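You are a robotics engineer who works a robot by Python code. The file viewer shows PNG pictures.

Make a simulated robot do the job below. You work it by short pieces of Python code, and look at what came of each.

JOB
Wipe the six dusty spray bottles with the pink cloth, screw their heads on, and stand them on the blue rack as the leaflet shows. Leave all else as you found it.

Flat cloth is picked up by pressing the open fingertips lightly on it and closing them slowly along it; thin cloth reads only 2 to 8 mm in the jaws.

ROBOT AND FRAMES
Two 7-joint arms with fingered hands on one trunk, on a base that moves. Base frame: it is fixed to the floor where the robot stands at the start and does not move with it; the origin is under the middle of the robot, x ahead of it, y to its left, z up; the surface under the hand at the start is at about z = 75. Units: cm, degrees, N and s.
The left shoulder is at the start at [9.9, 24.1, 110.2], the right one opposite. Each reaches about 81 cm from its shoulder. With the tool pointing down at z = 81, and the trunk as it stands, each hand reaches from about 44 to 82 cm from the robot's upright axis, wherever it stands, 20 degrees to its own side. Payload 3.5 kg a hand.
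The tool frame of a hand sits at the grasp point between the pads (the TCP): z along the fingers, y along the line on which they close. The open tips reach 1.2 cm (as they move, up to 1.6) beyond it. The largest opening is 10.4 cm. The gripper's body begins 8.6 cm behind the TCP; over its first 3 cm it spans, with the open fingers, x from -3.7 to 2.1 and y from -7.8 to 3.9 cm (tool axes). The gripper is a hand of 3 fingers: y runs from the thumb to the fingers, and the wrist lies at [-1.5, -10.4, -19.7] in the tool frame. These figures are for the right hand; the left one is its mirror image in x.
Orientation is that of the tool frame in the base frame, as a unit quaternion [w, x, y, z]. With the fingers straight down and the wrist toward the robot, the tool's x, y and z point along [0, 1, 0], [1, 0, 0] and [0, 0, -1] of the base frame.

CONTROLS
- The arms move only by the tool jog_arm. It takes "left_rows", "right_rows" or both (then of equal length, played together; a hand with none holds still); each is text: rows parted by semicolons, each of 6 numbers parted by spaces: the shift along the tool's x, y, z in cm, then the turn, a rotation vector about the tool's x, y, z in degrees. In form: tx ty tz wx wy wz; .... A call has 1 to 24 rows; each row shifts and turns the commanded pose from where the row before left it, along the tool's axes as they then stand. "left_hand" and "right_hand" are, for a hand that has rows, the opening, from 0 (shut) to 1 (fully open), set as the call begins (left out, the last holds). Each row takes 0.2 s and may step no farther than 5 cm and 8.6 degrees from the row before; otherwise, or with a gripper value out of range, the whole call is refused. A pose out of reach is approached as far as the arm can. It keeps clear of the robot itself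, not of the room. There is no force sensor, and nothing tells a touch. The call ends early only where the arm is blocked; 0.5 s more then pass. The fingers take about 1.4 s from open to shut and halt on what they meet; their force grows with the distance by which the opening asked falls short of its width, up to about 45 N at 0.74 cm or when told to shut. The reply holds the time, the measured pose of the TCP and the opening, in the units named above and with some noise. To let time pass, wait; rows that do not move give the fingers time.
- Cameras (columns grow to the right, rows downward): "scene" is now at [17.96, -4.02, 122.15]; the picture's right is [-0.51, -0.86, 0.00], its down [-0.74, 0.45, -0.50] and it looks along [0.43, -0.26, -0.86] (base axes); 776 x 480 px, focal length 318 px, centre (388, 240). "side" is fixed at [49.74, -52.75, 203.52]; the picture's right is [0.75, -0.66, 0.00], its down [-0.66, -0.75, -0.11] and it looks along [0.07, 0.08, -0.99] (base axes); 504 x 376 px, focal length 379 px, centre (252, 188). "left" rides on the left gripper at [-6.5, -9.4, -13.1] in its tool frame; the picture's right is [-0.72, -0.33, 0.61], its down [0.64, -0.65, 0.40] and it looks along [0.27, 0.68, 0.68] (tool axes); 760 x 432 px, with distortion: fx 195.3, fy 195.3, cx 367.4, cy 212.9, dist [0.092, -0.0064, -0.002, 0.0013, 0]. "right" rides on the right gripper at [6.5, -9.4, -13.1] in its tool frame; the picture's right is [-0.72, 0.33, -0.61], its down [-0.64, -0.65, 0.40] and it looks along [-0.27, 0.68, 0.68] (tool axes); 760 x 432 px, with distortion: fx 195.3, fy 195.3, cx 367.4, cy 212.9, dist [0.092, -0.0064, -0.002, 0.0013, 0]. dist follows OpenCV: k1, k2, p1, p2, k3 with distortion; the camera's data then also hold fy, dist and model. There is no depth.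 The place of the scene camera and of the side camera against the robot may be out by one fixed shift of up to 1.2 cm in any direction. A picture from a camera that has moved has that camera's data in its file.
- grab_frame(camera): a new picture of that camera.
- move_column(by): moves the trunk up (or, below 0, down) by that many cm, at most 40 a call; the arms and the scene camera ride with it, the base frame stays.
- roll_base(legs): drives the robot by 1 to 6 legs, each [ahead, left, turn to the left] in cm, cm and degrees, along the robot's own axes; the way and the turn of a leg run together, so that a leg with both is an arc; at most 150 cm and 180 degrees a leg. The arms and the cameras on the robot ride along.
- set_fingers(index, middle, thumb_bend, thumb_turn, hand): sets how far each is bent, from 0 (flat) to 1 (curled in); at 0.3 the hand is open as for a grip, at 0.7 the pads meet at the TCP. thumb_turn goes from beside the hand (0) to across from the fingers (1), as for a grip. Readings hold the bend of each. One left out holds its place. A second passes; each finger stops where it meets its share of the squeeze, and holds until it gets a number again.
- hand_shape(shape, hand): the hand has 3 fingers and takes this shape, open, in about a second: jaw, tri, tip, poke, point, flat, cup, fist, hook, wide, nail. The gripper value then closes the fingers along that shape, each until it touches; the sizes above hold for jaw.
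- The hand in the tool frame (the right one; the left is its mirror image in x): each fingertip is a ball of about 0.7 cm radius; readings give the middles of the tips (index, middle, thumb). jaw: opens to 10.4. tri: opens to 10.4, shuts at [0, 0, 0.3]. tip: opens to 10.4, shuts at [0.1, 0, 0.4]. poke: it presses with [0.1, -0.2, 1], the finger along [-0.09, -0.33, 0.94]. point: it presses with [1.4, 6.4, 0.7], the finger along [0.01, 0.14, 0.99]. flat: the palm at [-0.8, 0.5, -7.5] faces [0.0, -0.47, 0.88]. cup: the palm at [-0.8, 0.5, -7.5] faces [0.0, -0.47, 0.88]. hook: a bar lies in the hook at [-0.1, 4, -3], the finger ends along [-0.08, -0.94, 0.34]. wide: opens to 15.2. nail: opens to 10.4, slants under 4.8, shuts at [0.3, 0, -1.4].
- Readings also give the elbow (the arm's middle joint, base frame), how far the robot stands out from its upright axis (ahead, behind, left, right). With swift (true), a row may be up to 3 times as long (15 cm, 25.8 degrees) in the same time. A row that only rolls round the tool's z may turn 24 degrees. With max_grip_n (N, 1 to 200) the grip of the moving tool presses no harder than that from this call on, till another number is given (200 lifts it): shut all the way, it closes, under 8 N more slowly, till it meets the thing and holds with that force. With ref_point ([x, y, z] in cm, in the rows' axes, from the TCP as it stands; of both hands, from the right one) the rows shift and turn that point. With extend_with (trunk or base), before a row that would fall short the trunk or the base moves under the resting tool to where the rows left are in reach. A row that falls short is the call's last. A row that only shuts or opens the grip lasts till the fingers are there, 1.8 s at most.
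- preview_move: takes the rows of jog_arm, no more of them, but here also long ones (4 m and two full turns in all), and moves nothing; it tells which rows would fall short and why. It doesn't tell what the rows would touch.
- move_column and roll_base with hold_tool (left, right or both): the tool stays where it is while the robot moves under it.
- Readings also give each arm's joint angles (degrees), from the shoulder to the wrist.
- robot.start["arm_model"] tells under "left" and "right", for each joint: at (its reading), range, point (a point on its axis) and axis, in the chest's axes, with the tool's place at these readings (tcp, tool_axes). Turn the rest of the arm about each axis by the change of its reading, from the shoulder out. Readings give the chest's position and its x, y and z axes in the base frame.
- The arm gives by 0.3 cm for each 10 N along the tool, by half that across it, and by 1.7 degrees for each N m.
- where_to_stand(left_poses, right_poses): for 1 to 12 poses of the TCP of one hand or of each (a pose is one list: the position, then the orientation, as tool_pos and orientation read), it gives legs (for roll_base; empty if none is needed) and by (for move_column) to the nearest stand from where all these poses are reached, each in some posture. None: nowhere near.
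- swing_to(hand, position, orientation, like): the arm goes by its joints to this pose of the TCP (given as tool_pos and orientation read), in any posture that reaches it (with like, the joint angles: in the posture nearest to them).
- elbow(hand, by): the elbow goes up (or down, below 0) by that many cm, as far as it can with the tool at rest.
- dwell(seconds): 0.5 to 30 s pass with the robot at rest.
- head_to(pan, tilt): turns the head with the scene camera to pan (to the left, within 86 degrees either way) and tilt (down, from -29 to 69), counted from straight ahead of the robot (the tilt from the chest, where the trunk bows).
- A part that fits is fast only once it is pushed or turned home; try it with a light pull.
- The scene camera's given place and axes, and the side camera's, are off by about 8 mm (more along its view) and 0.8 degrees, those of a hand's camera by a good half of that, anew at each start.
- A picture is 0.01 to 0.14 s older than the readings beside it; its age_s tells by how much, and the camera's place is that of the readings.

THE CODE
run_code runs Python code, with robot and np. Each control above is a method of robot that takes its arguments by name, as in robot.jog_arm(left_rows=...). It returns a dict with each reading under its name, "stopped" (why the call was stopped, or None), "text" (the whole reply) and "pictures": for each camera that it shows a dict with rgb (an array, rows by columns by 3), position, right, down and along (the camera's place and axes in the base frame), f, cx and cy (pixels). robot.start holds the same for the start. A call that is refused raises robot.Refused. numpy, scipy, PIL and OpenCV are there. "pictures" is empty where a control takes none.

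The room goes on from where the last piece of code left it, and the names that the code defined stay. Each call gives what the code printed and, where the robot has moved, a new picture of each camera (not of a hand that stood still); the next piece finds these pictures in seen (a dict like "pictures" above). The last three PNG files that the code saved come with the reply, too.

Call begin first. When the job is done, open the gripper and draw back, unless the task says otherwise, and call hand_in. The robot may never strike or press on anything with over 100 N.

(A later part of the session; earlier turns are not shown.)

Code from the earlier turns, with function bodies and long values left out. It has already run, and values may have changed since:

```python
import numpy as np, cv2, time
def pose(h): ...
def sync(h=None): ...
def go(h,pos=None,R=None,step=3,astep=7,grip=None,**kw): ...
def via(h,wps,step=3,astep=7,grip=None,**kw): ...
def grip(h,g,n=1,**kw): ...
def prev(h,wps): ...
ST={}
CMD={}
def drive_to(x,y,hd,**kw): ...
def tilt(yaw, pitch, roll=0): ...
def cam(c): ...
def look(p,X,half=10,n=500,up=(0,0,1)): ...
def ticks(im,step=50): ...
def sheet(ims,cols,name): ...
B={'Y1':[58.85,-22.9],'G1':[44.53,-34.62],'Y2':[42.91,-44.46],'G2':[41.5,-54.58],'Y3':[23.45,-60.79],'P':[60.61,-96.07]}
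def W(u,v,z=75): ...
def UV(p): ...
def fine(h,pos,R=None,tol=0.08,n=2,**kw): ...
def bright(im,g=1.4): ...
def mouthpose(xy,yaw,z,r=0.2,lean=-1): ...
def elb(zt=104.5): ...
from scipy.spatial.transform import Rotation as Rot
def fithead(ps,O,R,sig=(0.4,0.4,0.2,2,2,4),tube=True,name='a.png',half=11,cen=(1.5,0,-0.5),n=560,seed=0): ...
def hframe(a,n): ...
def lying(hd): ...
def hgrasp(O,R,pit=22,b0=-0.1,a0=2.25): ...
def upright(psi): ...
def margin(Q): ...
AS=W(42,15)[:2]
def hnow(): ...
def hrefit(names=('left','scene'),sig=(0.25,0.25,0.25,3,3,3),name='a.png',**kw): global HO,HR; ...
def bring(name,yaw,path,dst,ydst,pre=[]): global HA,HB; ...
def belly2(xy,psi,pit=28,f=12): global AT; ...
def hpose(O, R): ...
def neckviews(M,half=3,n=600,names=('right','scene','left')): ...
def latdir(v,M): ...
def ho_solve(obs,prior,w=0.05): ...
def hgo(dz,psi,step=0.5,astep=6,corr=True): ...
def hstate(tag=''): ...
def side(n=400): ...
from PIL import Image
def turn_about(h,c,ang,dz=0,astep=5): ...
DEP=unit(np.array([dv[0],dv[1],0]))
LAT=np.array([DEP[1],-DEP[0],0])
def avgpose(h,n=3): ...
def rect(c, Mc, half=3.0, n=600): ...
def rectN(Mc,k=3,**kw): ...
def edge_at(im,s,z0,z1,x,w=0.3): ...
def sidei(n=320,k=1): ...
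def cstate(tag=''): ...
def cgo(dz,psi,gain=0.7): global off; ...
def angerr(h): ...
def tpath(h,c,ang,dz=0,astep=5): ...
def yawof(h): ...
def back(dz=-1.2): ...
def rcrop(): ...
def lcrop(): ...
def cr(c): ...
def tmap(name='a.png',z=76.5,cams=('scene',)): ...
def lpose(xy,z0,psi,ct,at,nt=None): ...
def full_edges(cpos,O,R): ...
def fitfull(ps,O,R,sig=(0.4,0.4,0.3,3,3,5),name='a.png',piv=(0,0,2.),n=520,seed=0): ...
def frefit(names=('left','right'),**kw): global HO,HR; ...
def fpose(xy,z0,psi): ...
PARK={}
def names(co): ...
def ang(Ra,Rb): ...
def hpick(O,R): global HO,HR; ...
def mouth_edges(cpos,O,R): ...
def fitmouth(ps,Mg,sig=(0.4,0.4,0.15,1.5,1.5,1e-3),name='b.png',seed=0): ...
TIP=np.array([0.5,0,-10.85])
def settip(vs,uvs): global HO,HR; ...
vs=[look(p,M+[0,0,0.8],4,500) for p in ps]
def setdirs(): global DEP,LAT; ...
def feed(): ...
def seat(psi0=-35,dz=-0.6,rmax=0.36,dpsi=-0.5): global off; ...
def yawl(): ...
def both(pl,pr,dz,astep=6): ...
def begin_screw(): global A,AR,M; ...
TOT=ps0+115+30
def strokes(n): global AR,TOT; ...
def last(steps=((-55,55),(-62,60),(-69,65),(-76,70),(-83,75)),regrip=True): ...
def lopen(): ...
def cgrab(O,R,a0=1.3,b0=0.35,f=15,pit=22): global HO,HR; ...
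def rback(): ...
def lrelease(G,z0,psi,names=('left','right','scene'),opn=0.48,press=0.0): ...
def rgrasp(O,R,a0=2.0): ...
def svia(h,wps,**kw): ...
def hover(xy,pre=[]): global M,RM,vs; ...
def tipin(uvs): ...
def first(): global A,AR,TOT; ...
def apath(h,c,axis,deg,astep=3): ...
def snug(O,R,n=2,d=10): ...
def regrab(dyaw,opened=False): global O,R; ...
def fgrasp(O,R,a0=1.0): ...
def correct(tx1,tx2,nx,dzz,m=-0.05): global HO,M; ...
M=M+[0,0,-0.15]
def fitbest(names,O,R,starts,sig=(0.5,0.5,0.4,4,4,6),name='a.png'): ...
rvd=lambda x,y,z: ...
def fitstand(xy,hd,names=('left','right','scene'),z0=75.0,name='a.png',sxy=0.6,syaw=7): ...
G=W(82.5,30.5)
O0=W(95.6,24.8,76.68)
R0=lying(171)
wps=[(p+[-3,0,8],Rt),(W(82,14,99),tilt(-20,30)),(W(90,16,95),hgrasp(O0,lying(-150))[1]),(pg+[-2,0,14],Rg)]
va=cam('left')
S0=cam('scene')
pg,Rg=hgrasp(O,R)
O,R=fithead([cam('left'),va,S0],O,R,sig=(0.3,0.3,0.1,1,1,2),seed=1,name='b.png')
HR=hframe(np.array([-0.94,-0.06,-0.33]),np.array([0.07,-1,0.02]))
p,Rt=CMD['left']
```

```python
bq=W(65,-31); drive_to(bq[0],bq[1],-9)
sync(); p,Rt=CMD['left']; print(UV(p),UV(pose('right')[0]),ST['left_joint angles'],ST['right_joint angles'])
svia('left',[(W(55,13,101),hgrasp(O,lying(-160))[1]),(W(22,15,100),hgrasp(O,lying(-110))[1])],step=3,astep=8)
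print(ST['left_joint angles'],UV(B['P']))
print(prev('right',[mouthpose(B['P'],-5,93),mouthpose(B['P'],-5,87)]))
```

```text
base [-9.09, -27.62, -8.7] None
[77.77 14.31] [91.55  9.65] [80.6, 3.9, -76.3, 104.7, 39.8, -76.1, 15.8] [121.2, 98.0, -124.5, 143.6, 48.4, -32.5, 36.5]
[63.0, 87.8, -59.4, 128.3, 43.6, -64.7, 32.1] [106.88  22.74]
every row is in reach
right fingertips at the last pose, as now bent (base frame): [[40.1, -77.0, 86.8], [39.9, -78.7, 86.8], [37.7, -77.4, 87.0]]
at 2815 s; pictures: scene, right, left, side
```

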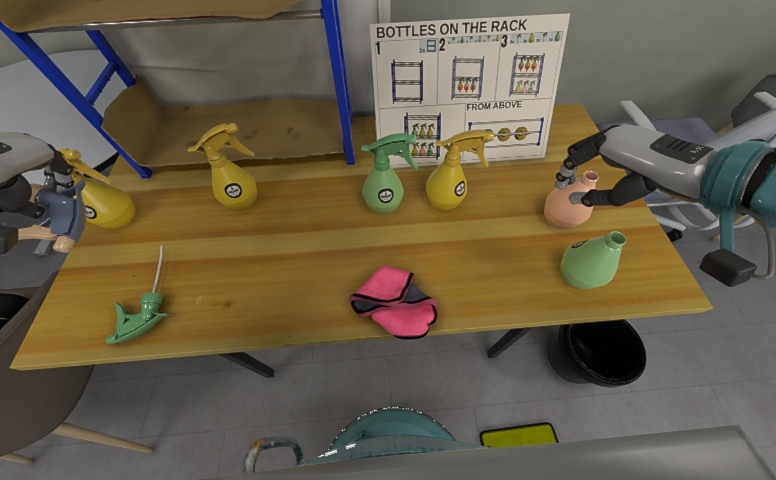

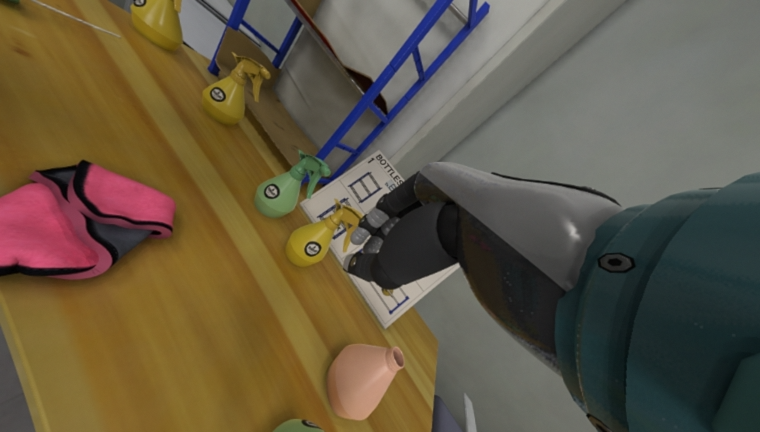

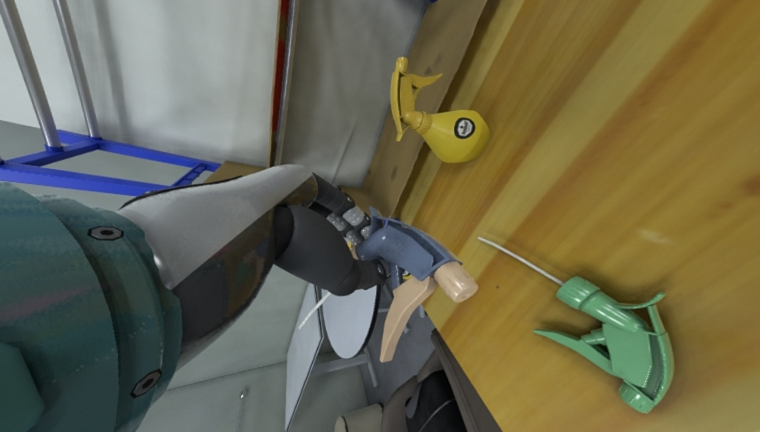

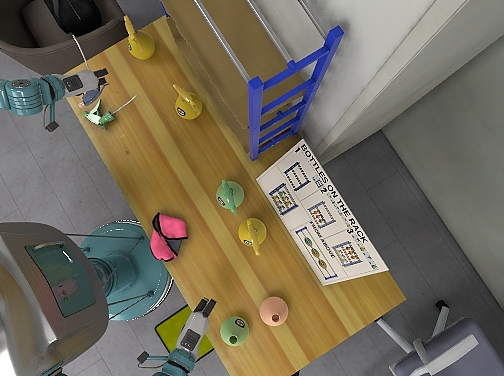

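```python
bring('P',-5,[(106.9,22.7,-5,78),(96,20,5,78),(86,17.5,15,79),(74,18,30,80.5),(58,18,40,80),(44,15.3,50,77)],AS,50)
via('right',[(W(68,18,98),tilt(45,25))],astep=8); elb()
sync('left'); p,Rt=CMD['left']; go('left',W(30,18,101),Rt)
bq=W(50,-38); drive_to(bq[0],bq[1],-8.7)
print(UV(pose('right')[0]),UV(pose('left')[0]),ST['right_joint angles'])
via('right',[(W(56,14,97),tilt(50,25))],astep=8); elb()
xy=belly2(np.array(B['P']),70)
print(ST['right_joint angles'],ST['left_joint angles'],ST['left_finger_gap'])
```

```text
located [ 37.38 -77.23] [106.73  22.56] moved [-0.15  0.18] views [array([ 0.08, -0.1 ]), array([-0.01, -0.01])]
in: thumb [ 0.31 -0.02 -1.29] gap 0.34 [[0.6, 0.46, 0.36], [-1.11, 0.48, 0.3], [-0.07, -0.87, 0.13]]
located [ 40.53 -11.17] [40.98 15.46] moved [0.61 0.94] views [array([-0.1 , -0.04]), array([0.11, 0.02])]
elbow 112.51 -> 105.05 [ 55.  40. -56. 118.  51. -46.  14.]
base [-13.69, -11.73, -9.1] None
[52.95 10.81] [15.03 11.14] [54.6, 40.0, -56.2, 117.8, 50.3, -45.3, 13.7]
elbow 107.07 -> 103.95 [ 53.  40. -50. 107.  70. -44. -11.]
located [ 40.56 -11.11] [40.91 15.48] moved [0.03 0.06] views [array([-0.04, -0.04]), array([0.14, 0.14])]
belly 9.1 [[0.58, 5.55, 0.4], [-1.03, 4.94, 0.3], [0.07, -5.45, 0.34]]
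[24.9, 0.3, -39.2, 71.9, 16.5, -17.6, 66.6] [69.4, 69.7, -61.8, 128.4, 38.5, -82.3, 37.1] 2.19
at 2849 s; pictures: scene, right, left, side, b.png
```

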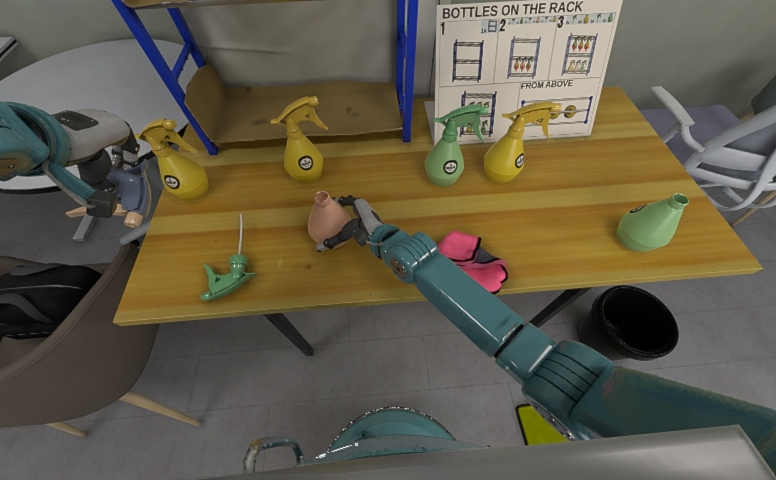

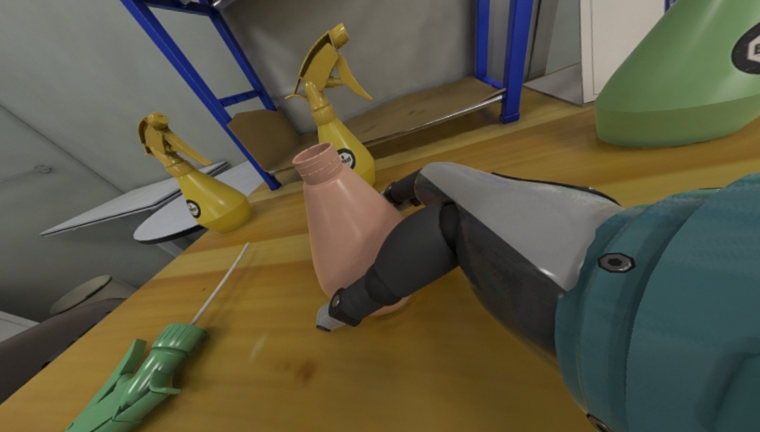

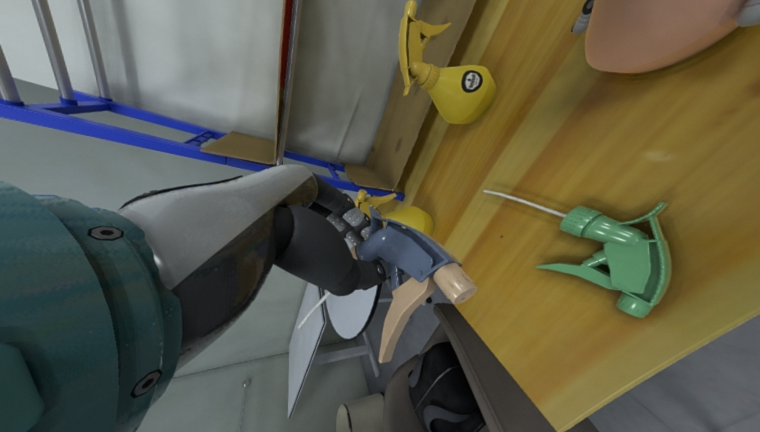

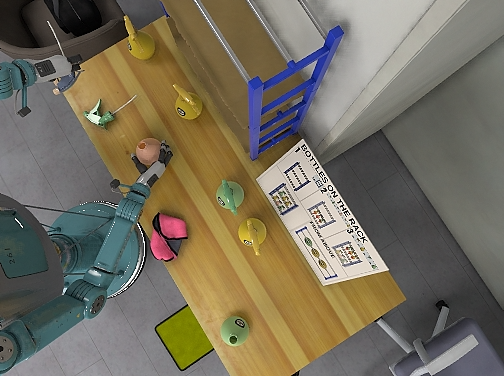

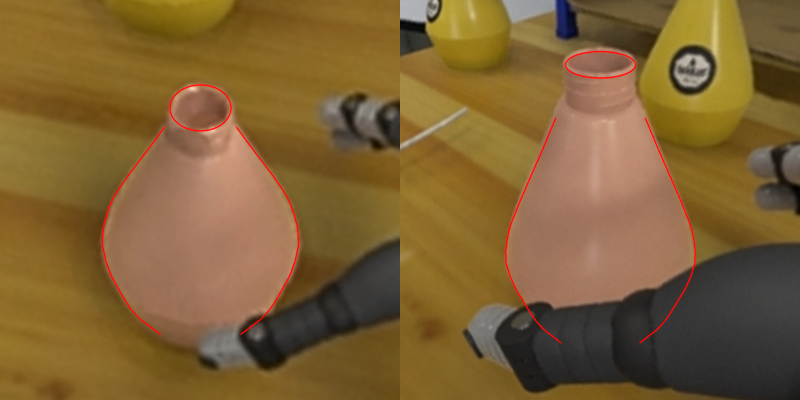

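```python
p,Rt=CMD['left']
hover(xy,[(W(16,16,103),Rt)])
```

```text
[39.0, 33.4, -48.5, 129.7, -8.3, -73.9, 135.4] 2.22
mouth [ 40.33 -11.05  88.36] tilt [-0.6 -0.3] score 0.644
mouth [ 40.26 -11.1   88.38] tilt [-0.9 -0.6] score 0.644
[array([269., 244.]), array([272., 252.]), array([273., 247.])]
at 2854 s; pictures: scene, left, side, b.png, a.png
```

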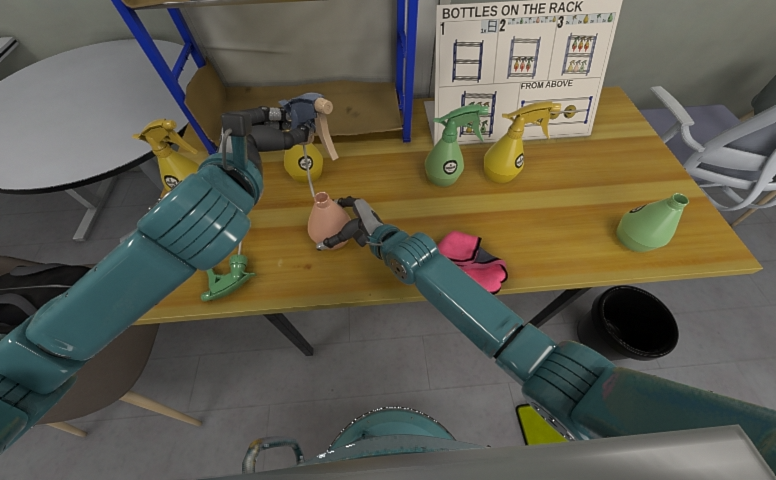

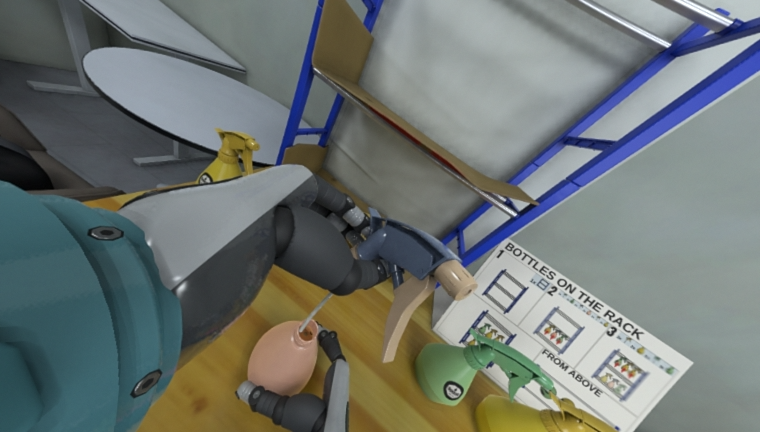

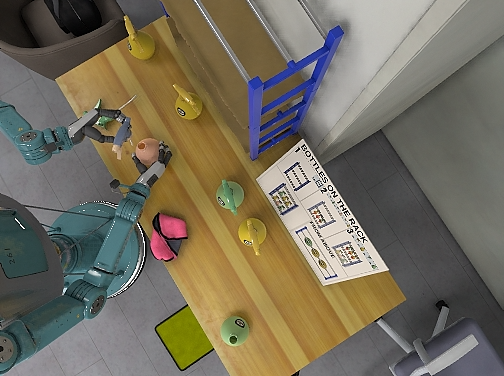

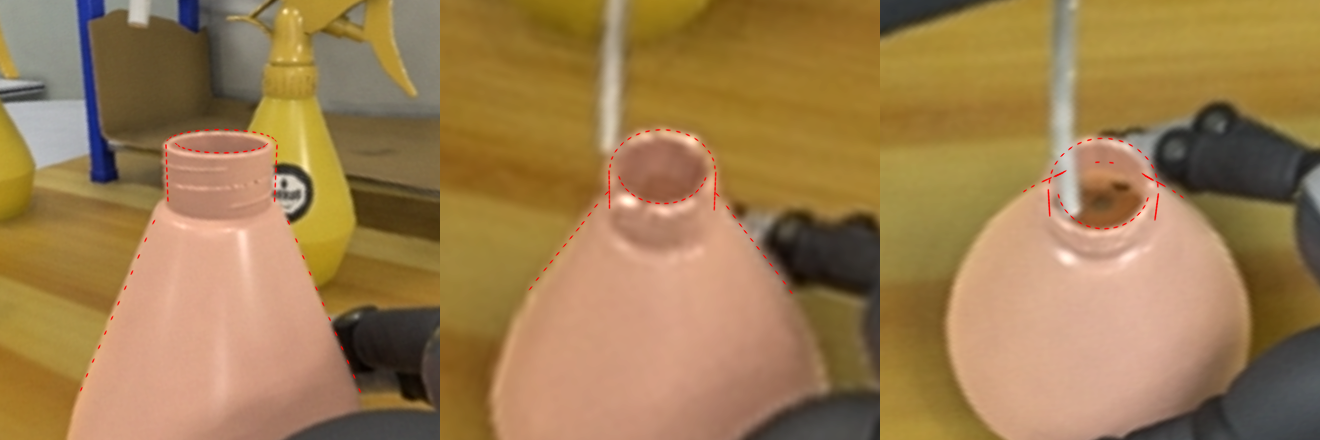

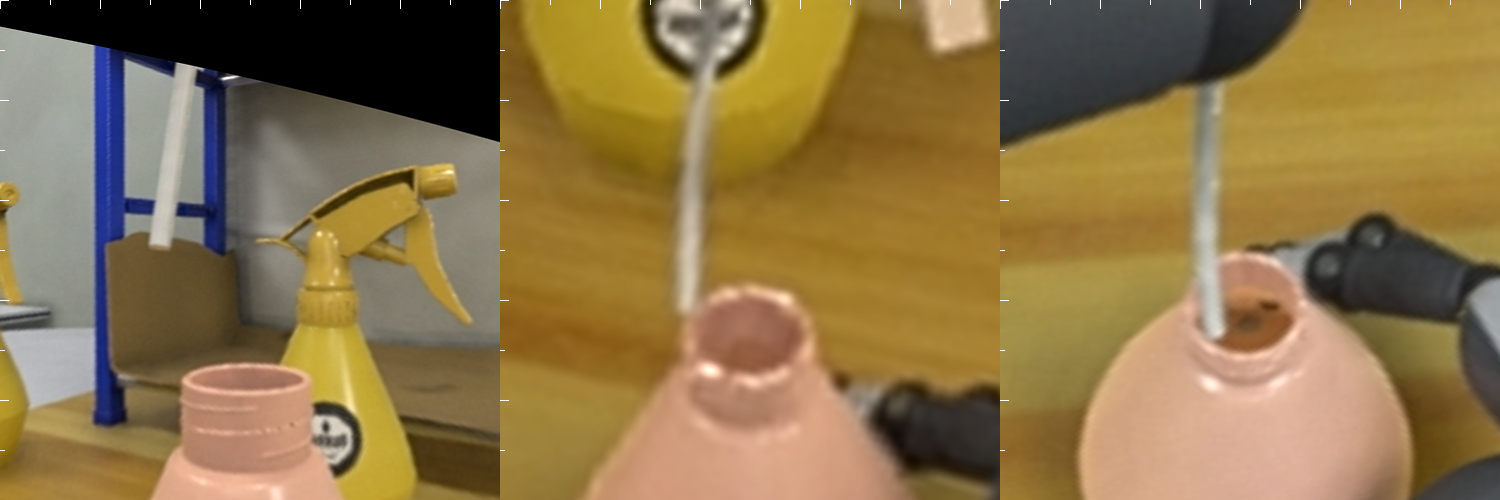

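```python
settip(vs,[(159,247),(187,310),(214,333)]); Ru=upright(-55)
sync('left'); print(prev('left',[hpose(M+[0,0,1.5]-Ru@TIP,Ru),hpose(M+[0,0,0.6],Ru),hpose(M+[0,0,0.6],upright(-115)),hpose(M+[0,0,0.6],upright(-35))]))
fine('left',*hpose(M+[0,0,1.5]-Ru@TIP,Ru),step=1,astep=4,tol=0.1,n=1)
print(ST['left_joint angles'])
vs=[look(cam(c),M+[0,0,1.5],5,500) for c in ('right','scene','left')]
sheet([ticks(bright(v['rgb'],1.3)) for v in vs],3,'b.png')
O1,R1=fithead([cam('scene'),cam('left')],*hnow(),sig=(0.3,0.3,0.3,2,2,3))
print(O1-hnow()[0])
```

```text
tip [38.6  -9.98 90.93] model [ 40.13 -11.55  91.01] tilt fix 9.30491731286396 [array([-0.1,  1.5]), array([-1.4, -3.4]), array([2.2, 2.1])]
[ 2.3  -0.26  0.33] [-0.98 -0.03 -0.18]
every row is in reach
left fingertips at the last pose, as now bent (base frame): [[41.7, -9.8, 91.7], [41.8, -9.1, 90.1], [39.7, -12.4, 91.3]]
[31.0, 34.0, -47.4, 126.9, -21.4, -61.0, 143.9]
head [ 40.28 -10.98 100.59] a [0.03 0.   1.  ] n [-0.83 -0.55  0.02] score 0.528
[-0.29 -0.09 -0.13]
at 2856 s; pictures: scene, left, side, b.png, a.png
```

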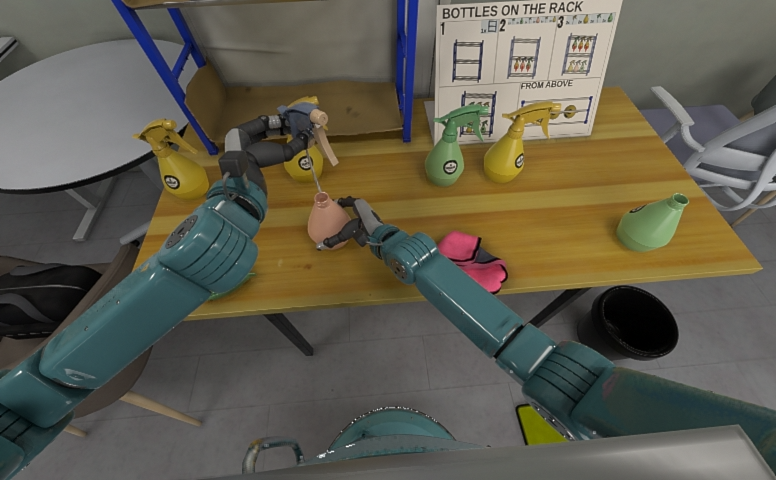

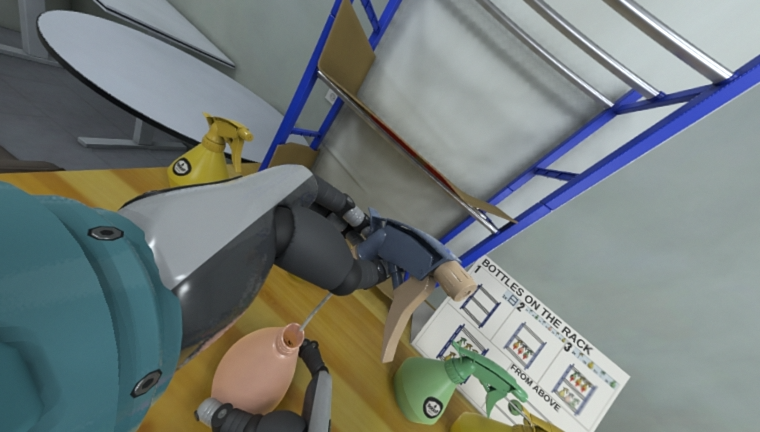

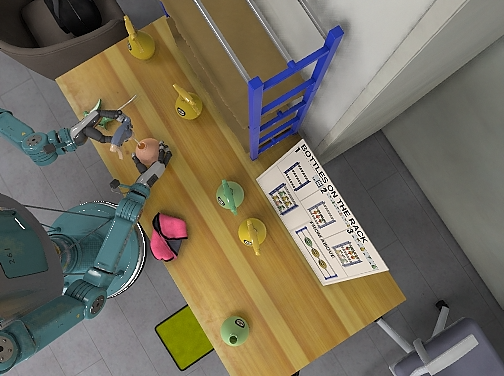

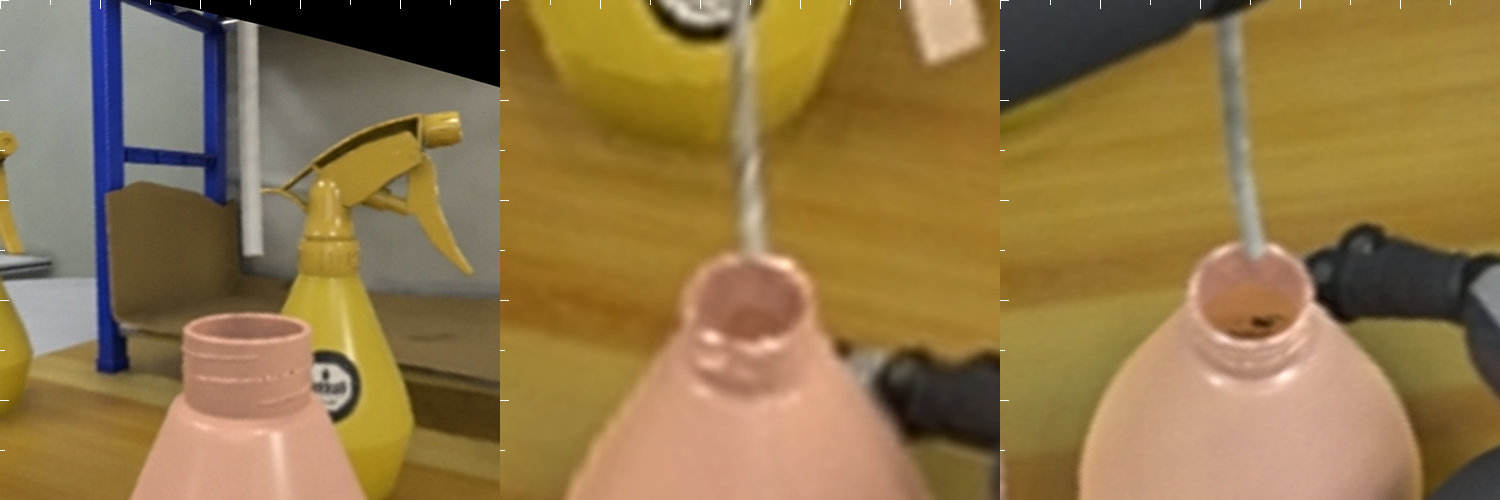

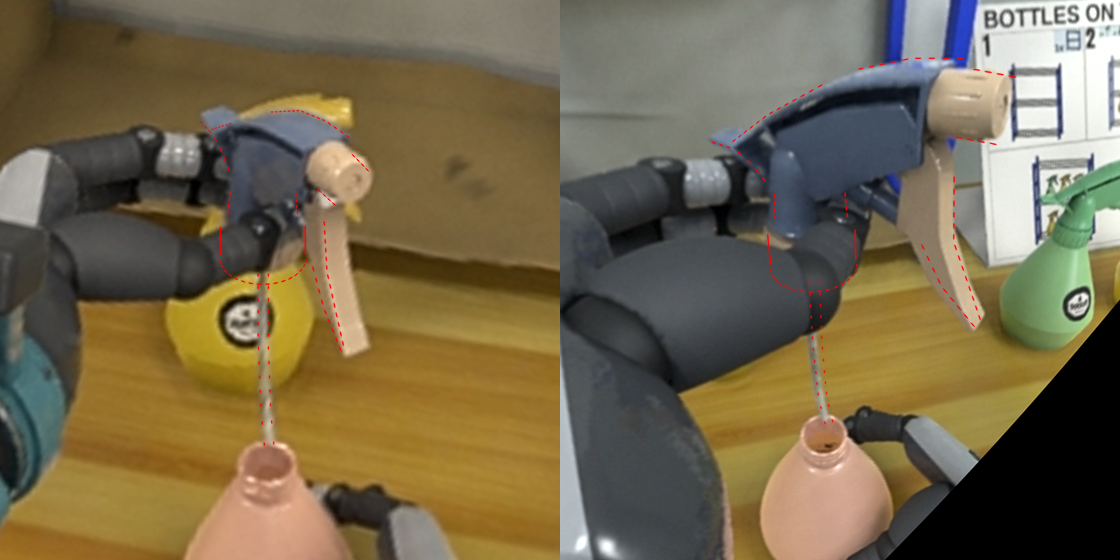

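```python
def feed(angs=(-105,-35)):
    Ru=upright(-55); d=-(Ru@TIP); d[2]=0
    via('left',[hpose(M+d+[0,0,9],Ru),hpose(M+0.3*d+[0,0,6],Ru),hpose(M+[0,0,3],Ru)],step=0.9)
    setdirs(); out=[]; ims=[]
    for ps_ in angs:
        sync('left'); hgo(0.6,ps_,step=0.8); e=cstate(str(ps_)); out.append((e,pose('left')[1].copy())); ims.append(sidei(600,2))
    Image.fromarray(np.hstack(ims)).save('a.png'); return out
NV=feed((-113,-43))
```

```text
-113 dep -0.10 lat -0.06 z 0.75 yaw 247 tilt [ 0.  -0.3] errL [ 0.04 -0.01 -0.03] errR [ 0.07 -0.03  0.25] gap 2.22
-43 dep -0.01 lat 0.01 z 0.63 yaw -43 tilt [0.1 0.3] errL [ 0.   -0.    0.03] errR [ 0.07 -0.04  0.25] gap 2.24
at 2865 s; pictures: scene, right, left, side, a.png
```

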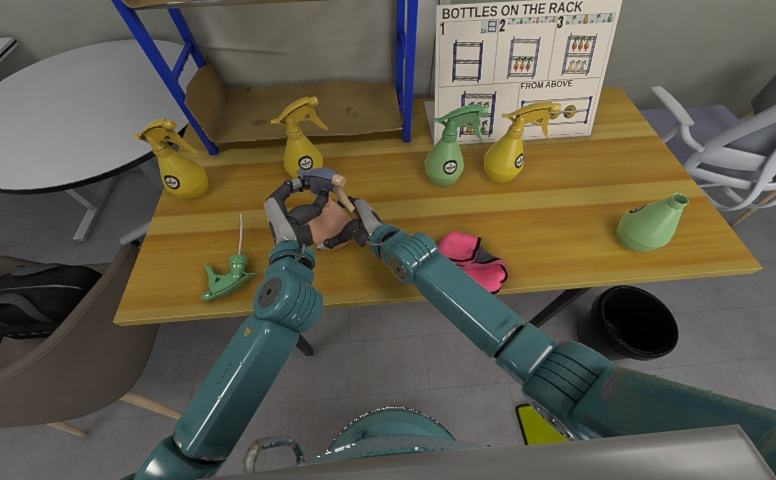

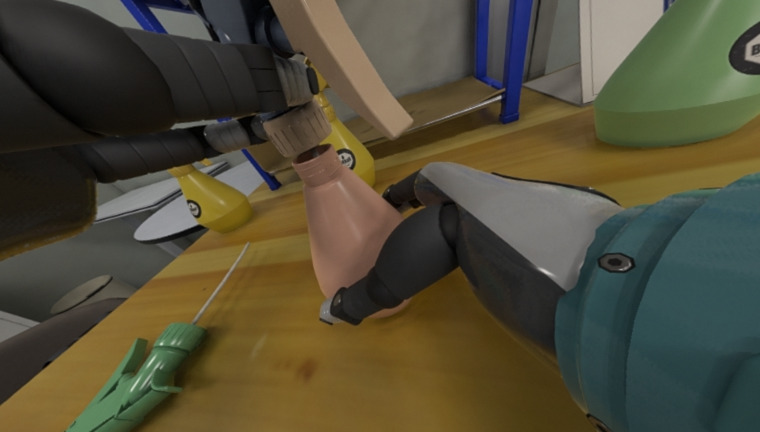

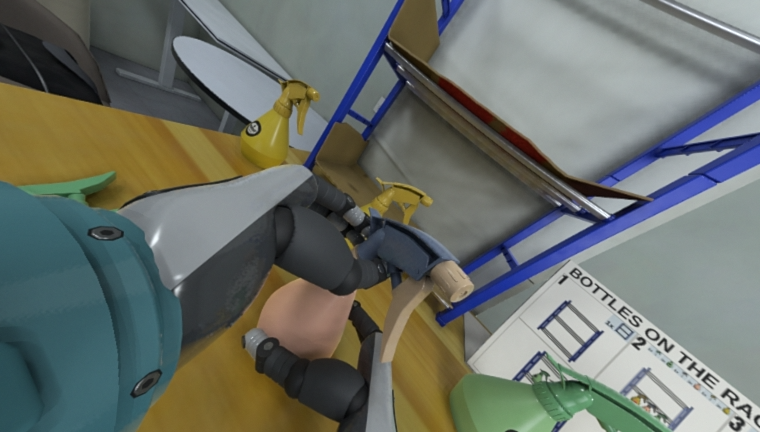

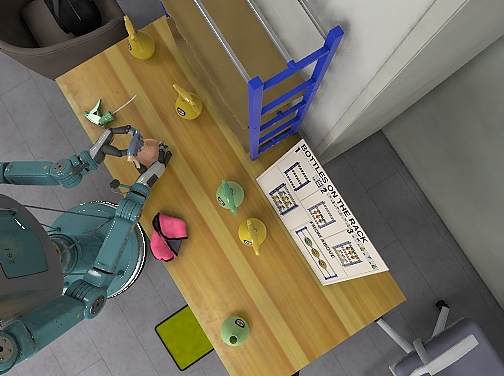

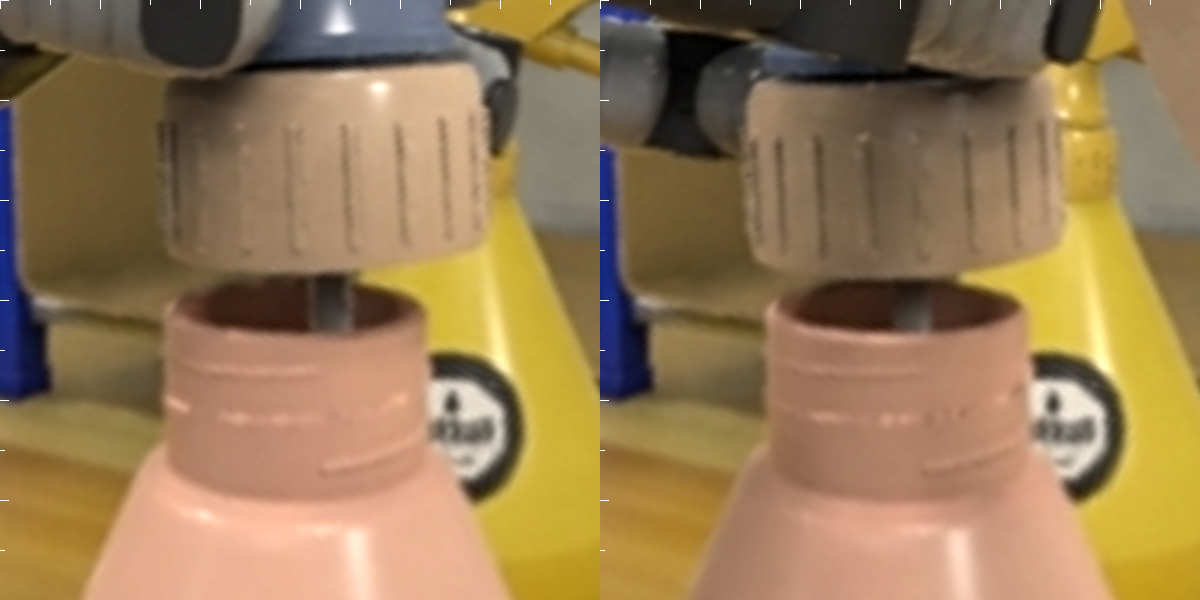

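```python
correct(329,309,297,-0.1)
p,Rt=pose('left'); lv=np.radians(-1.2*DEP-1.7*LAT); HR=Rt.T@Rot.from_rotvec(np.cross([0,0,1.],lv)).as_matrix()@Rt@HR
done,ps_=seat(psi0=-43)
print(done,ps_)
Image.open('a.png').save('b.png')
if done: first()
```

```text
delta dep 0.3799884467471266 lat 0.12849037368595895
[2.34 0.03 0.62]
0.10 -43 dep 0.07 lat -0.10 z -0.10 yaw -43 tilt [-0.1  0.1] errL [-0.    0.11 -0.2 ] errR [ 0.06 -0.05  0.24] gap 2.21
-0.25 -43 dep -0.08 lat -0.07 z -0.38 yaw -43 tilt [-0.1  0.1] errL [-0.11  0.1  -0.13] errR [ 0.06 -0.05  0.24] gap 2.18
-0.60 -43 dep 0.06 lat -0.05 z -0.69 yaw -43 tilt [-0.1 -0. ] errL [-0.03  0.15 -0.09] errR [ 0.07 -0.05  0.24] gap 2.18
True -43
-0.90 -43 dep -0.00 lat 0.06 z -1.08 yaw -43 tilt [-0.1  0.1] errL [-0.05  0.03 -0.18] errR [ 0.08 -0.03  0.25] gap 2.21
-1.30 -43 dep -0.03 lat 0.15 z -1.02 yaw -43 tilt [-0.1  0.2] errL [-0.03 -0.08  0.28] errR [ 0.07 -0.03  0.24] gap 2.22
A [ 40.43 -11.02  88.38] AR [ 40.46 -11.13  79.1 ]
 dep 0.18 lat 0.01 z -1.22 yaw 245 tilt [-0.2 -0.1] errL [0.11 0.07 0.08] errR [ 0.24  0.09 -0.01] gap 2.22
 dep 0.10 lat -0.05 z -0.84 yaw 245 tilt [-0.2 -0.7] errL [ 0.02  0.07 -0.34] errR [0.39 0.19 0.21] gap 2.22
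 dep 0.20 lat -0.16 z -1.14 yaw 245 tilt [-0.3 -0.2] errL [0.06 0.23 0.11] errR [0.29 0.11 0.02] gap 2.2
102.0
at 2874 s; pictures: scene, right, left, side, b.png, a.png
```

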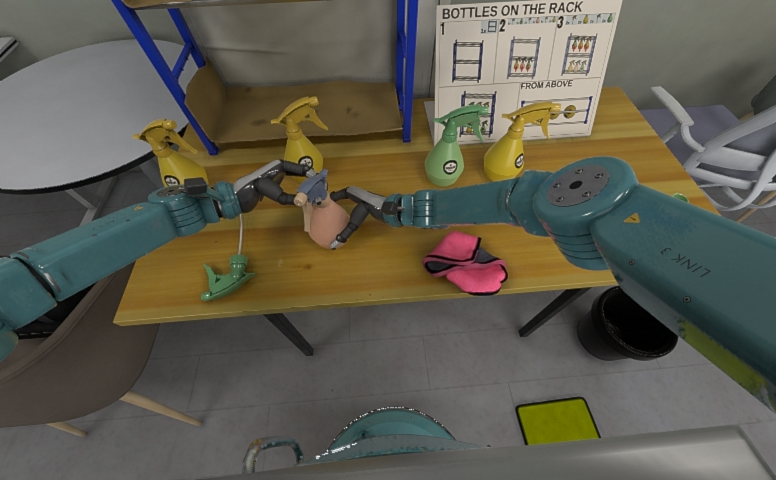

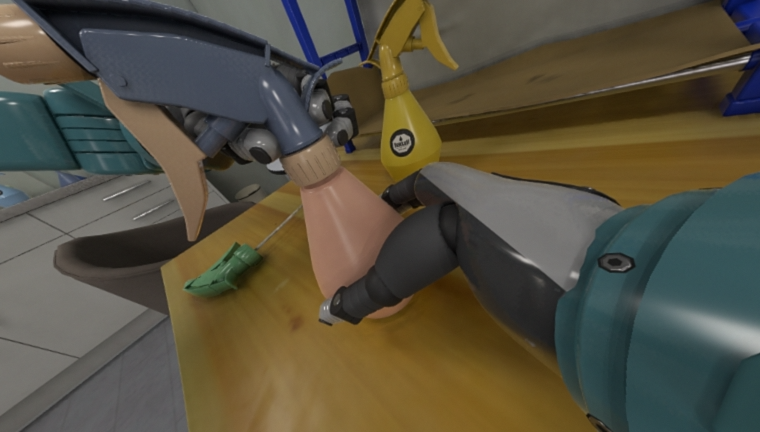

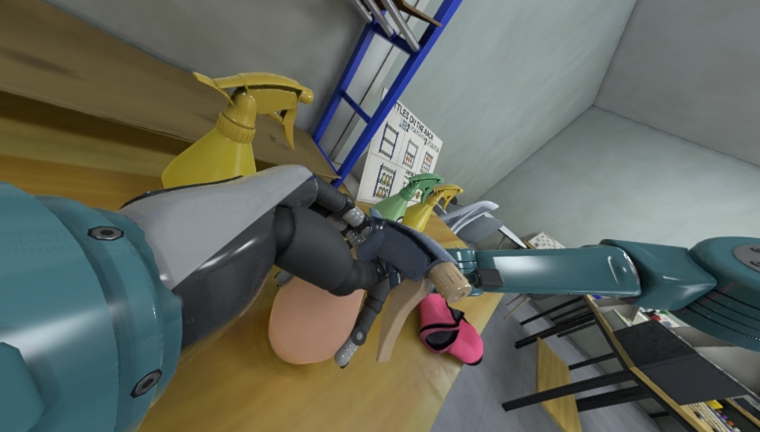

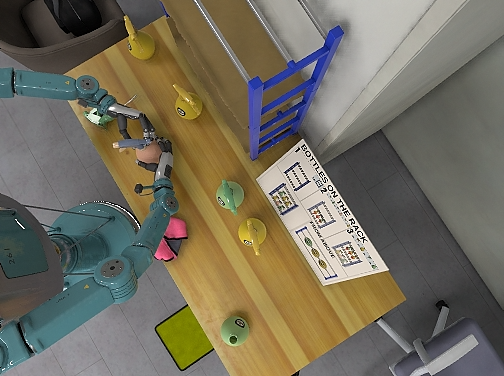

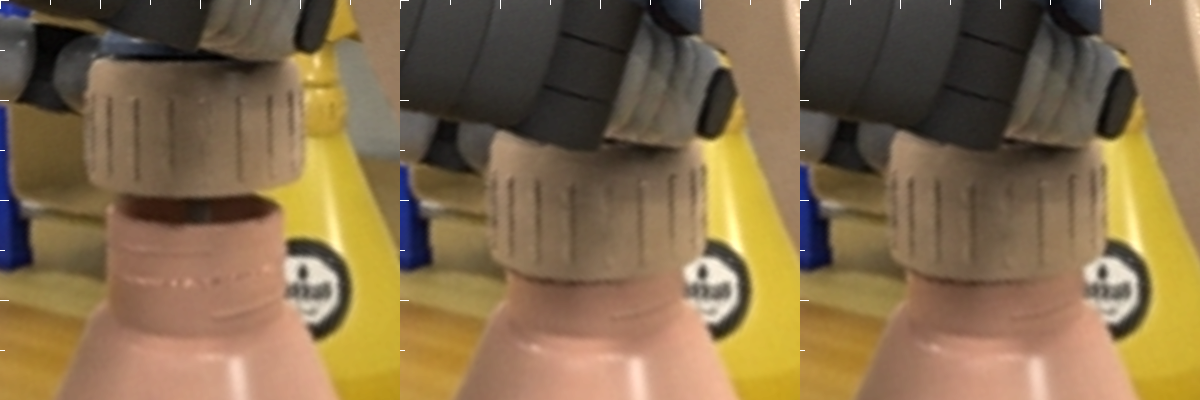

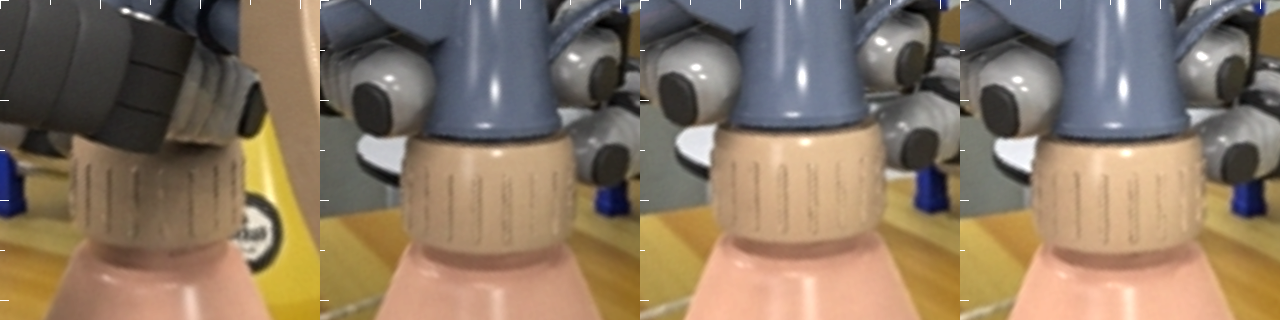

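```python
def back(dz=-1.2):
    grip('right',0.72)
    go('left',CMD['left'][0]+[0,0,0.4],step=0.5)
    both(-56,57,dz+0.4)
    go('left',CMD['left'][0]+[0,0,-0.4],step=0.5)
    grip('right',0.0,max_grip_n=14); print('regrip',ST['right_finger_gap'])
strokes(4); TOT-=12
```

```text
regrip 8.72
207 dep 0.23 lat -0.03 z -1.40 yaw 245 tilt [-0.2  0.3] errL [ 0.13  0.2  -0.09] errR [0.18 0.3  0.12] gap 2.28
[-0.3  -0.19  0.12] [ 0.42  0.24 -0.42] 8.8
regrip 9.25
312 dep 0.19 lat -0.10 z -1.47 yaw 245 tilt [-0.2  0.1] errL [ 0.07  0.24 -0.1 ] errR [0.17 0.18 0.13] gap 2.27
[-0.07 -0.24  0.12] [ 0.45  0.14 -0.09] 9.33
regrip 8.7
417 dep 0.19 lat -0.10 z -1.47 yaw 245 tilt [-0.3  0.2] errL [ 0.06  0.25 -0.03] errR [0.16 0.31 0.19] gap 2.26
[-0.2  -0.32 -0.03] [ 0.46  0.26 -0.12] 8.62
regrip 8.94
522 dep 0.26 lat -0.24 z -1.52 yaw 245 tilt [0.2 0.2] errL [ 0.1   0.4  -0.02] errR [0.34 0.27 0.18] gap 2.07
[-0.22  0.15  0.05] [ 0.43 -0.12  0.03] 8.87
at 2913 s; pictures: scene, left, side, a.png
```

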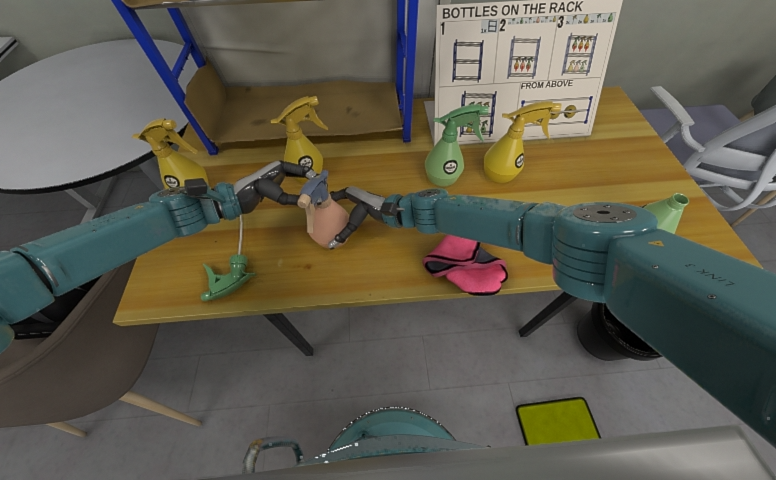

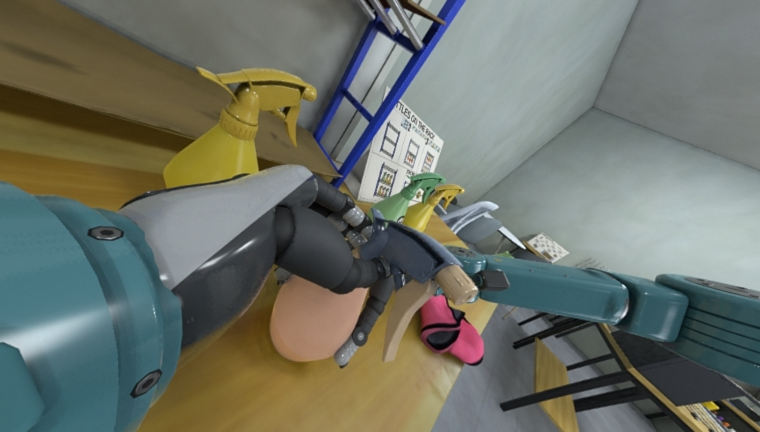

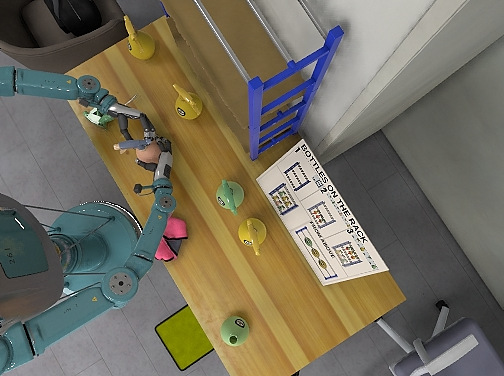

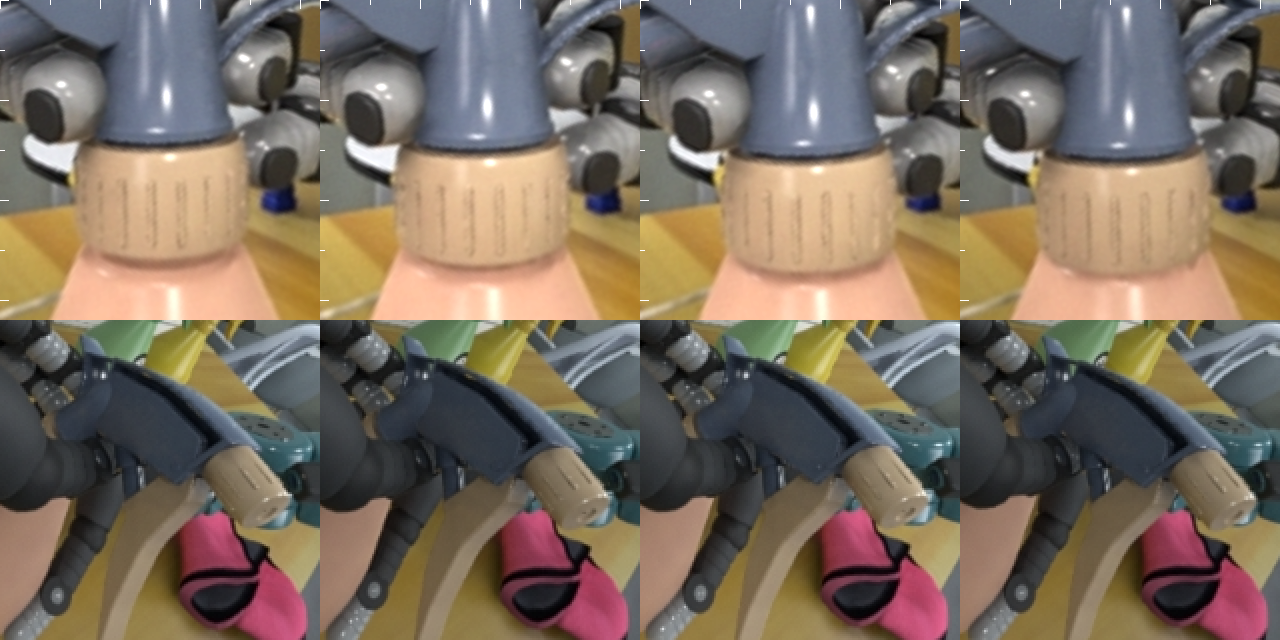

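```python
M=M+[0,0,-0.1]
back(-1.4); grip('left',0.0,max_grip_n=24); print(ST['left_finger_gap'])
last(((-56,57),(-63,62),(-70,67),(-77,72),(-83,77),(-89,82)),False)
```

```text
regrip 8.83
1.98
 dep -0.01 lat -0.02 z -1.51 yaw -56 tilt [-0.2 -0.1] errL [-0.09  0.08 -0.01] errR [0.18 0.11 0.11] gap 1.99
[ 0.1  -0.17 -0.1 ] [0.46 0.23 0.35] 8.55
 dep 0.12 lat -0.09 z -1.56 yaw -63 tilt [-0.1  0. ] errL [ 0.01  0.2  -0.06] errR [0.18 0.14 0.12] gap 2.0
[-0.   -0.14  0.45] [ 0.39  0.08 -0.26] 8.64
 dep 0.30 lat -0.08 z -1.59 yaw -69 tilt [-0. -0.] errL [ 0.18  0.26 -0.09] errR [0.19 0.12 0.11] gap 1.99
[ 0.03 -0.02  0.63] [ 0.37  0.22 -0.63] 8.68
 dep 0.30 lat -0.32 z -1.42 yaw -76 tilt [-0.6 -0.2] errL [0.07 0.48 0.08] errR [0.2  0.19 0.12] gap 1.92
[ 0.18 -0.57  0.69] [ 0.37  0.29 -0.6 ] 8.7
 dep 0.29 lat -0.36 z -1.39 yaw -83 tilt [-0.4 -0.3] errL [0.06 0.5  0.11] errR [0.19 0.17 0.08] gap 1.92
[ 0.29 -0.38  0.45] [ 0.45  0.03 -0.69] 8.69
 dep 0.24 lat -0.39 z -1.46 yaw -89 tilt [-0.1 -0. ] errL [0.01 0.53 0.04] errR [ 0.15 -0.08  0.11] gap 1.92
[ 0.01 -0.11  0.49] [ 0.34  0.11 -0.72] 8.69
at 2926 s; pictures: scene, right, left, side, b.png, a.png
```

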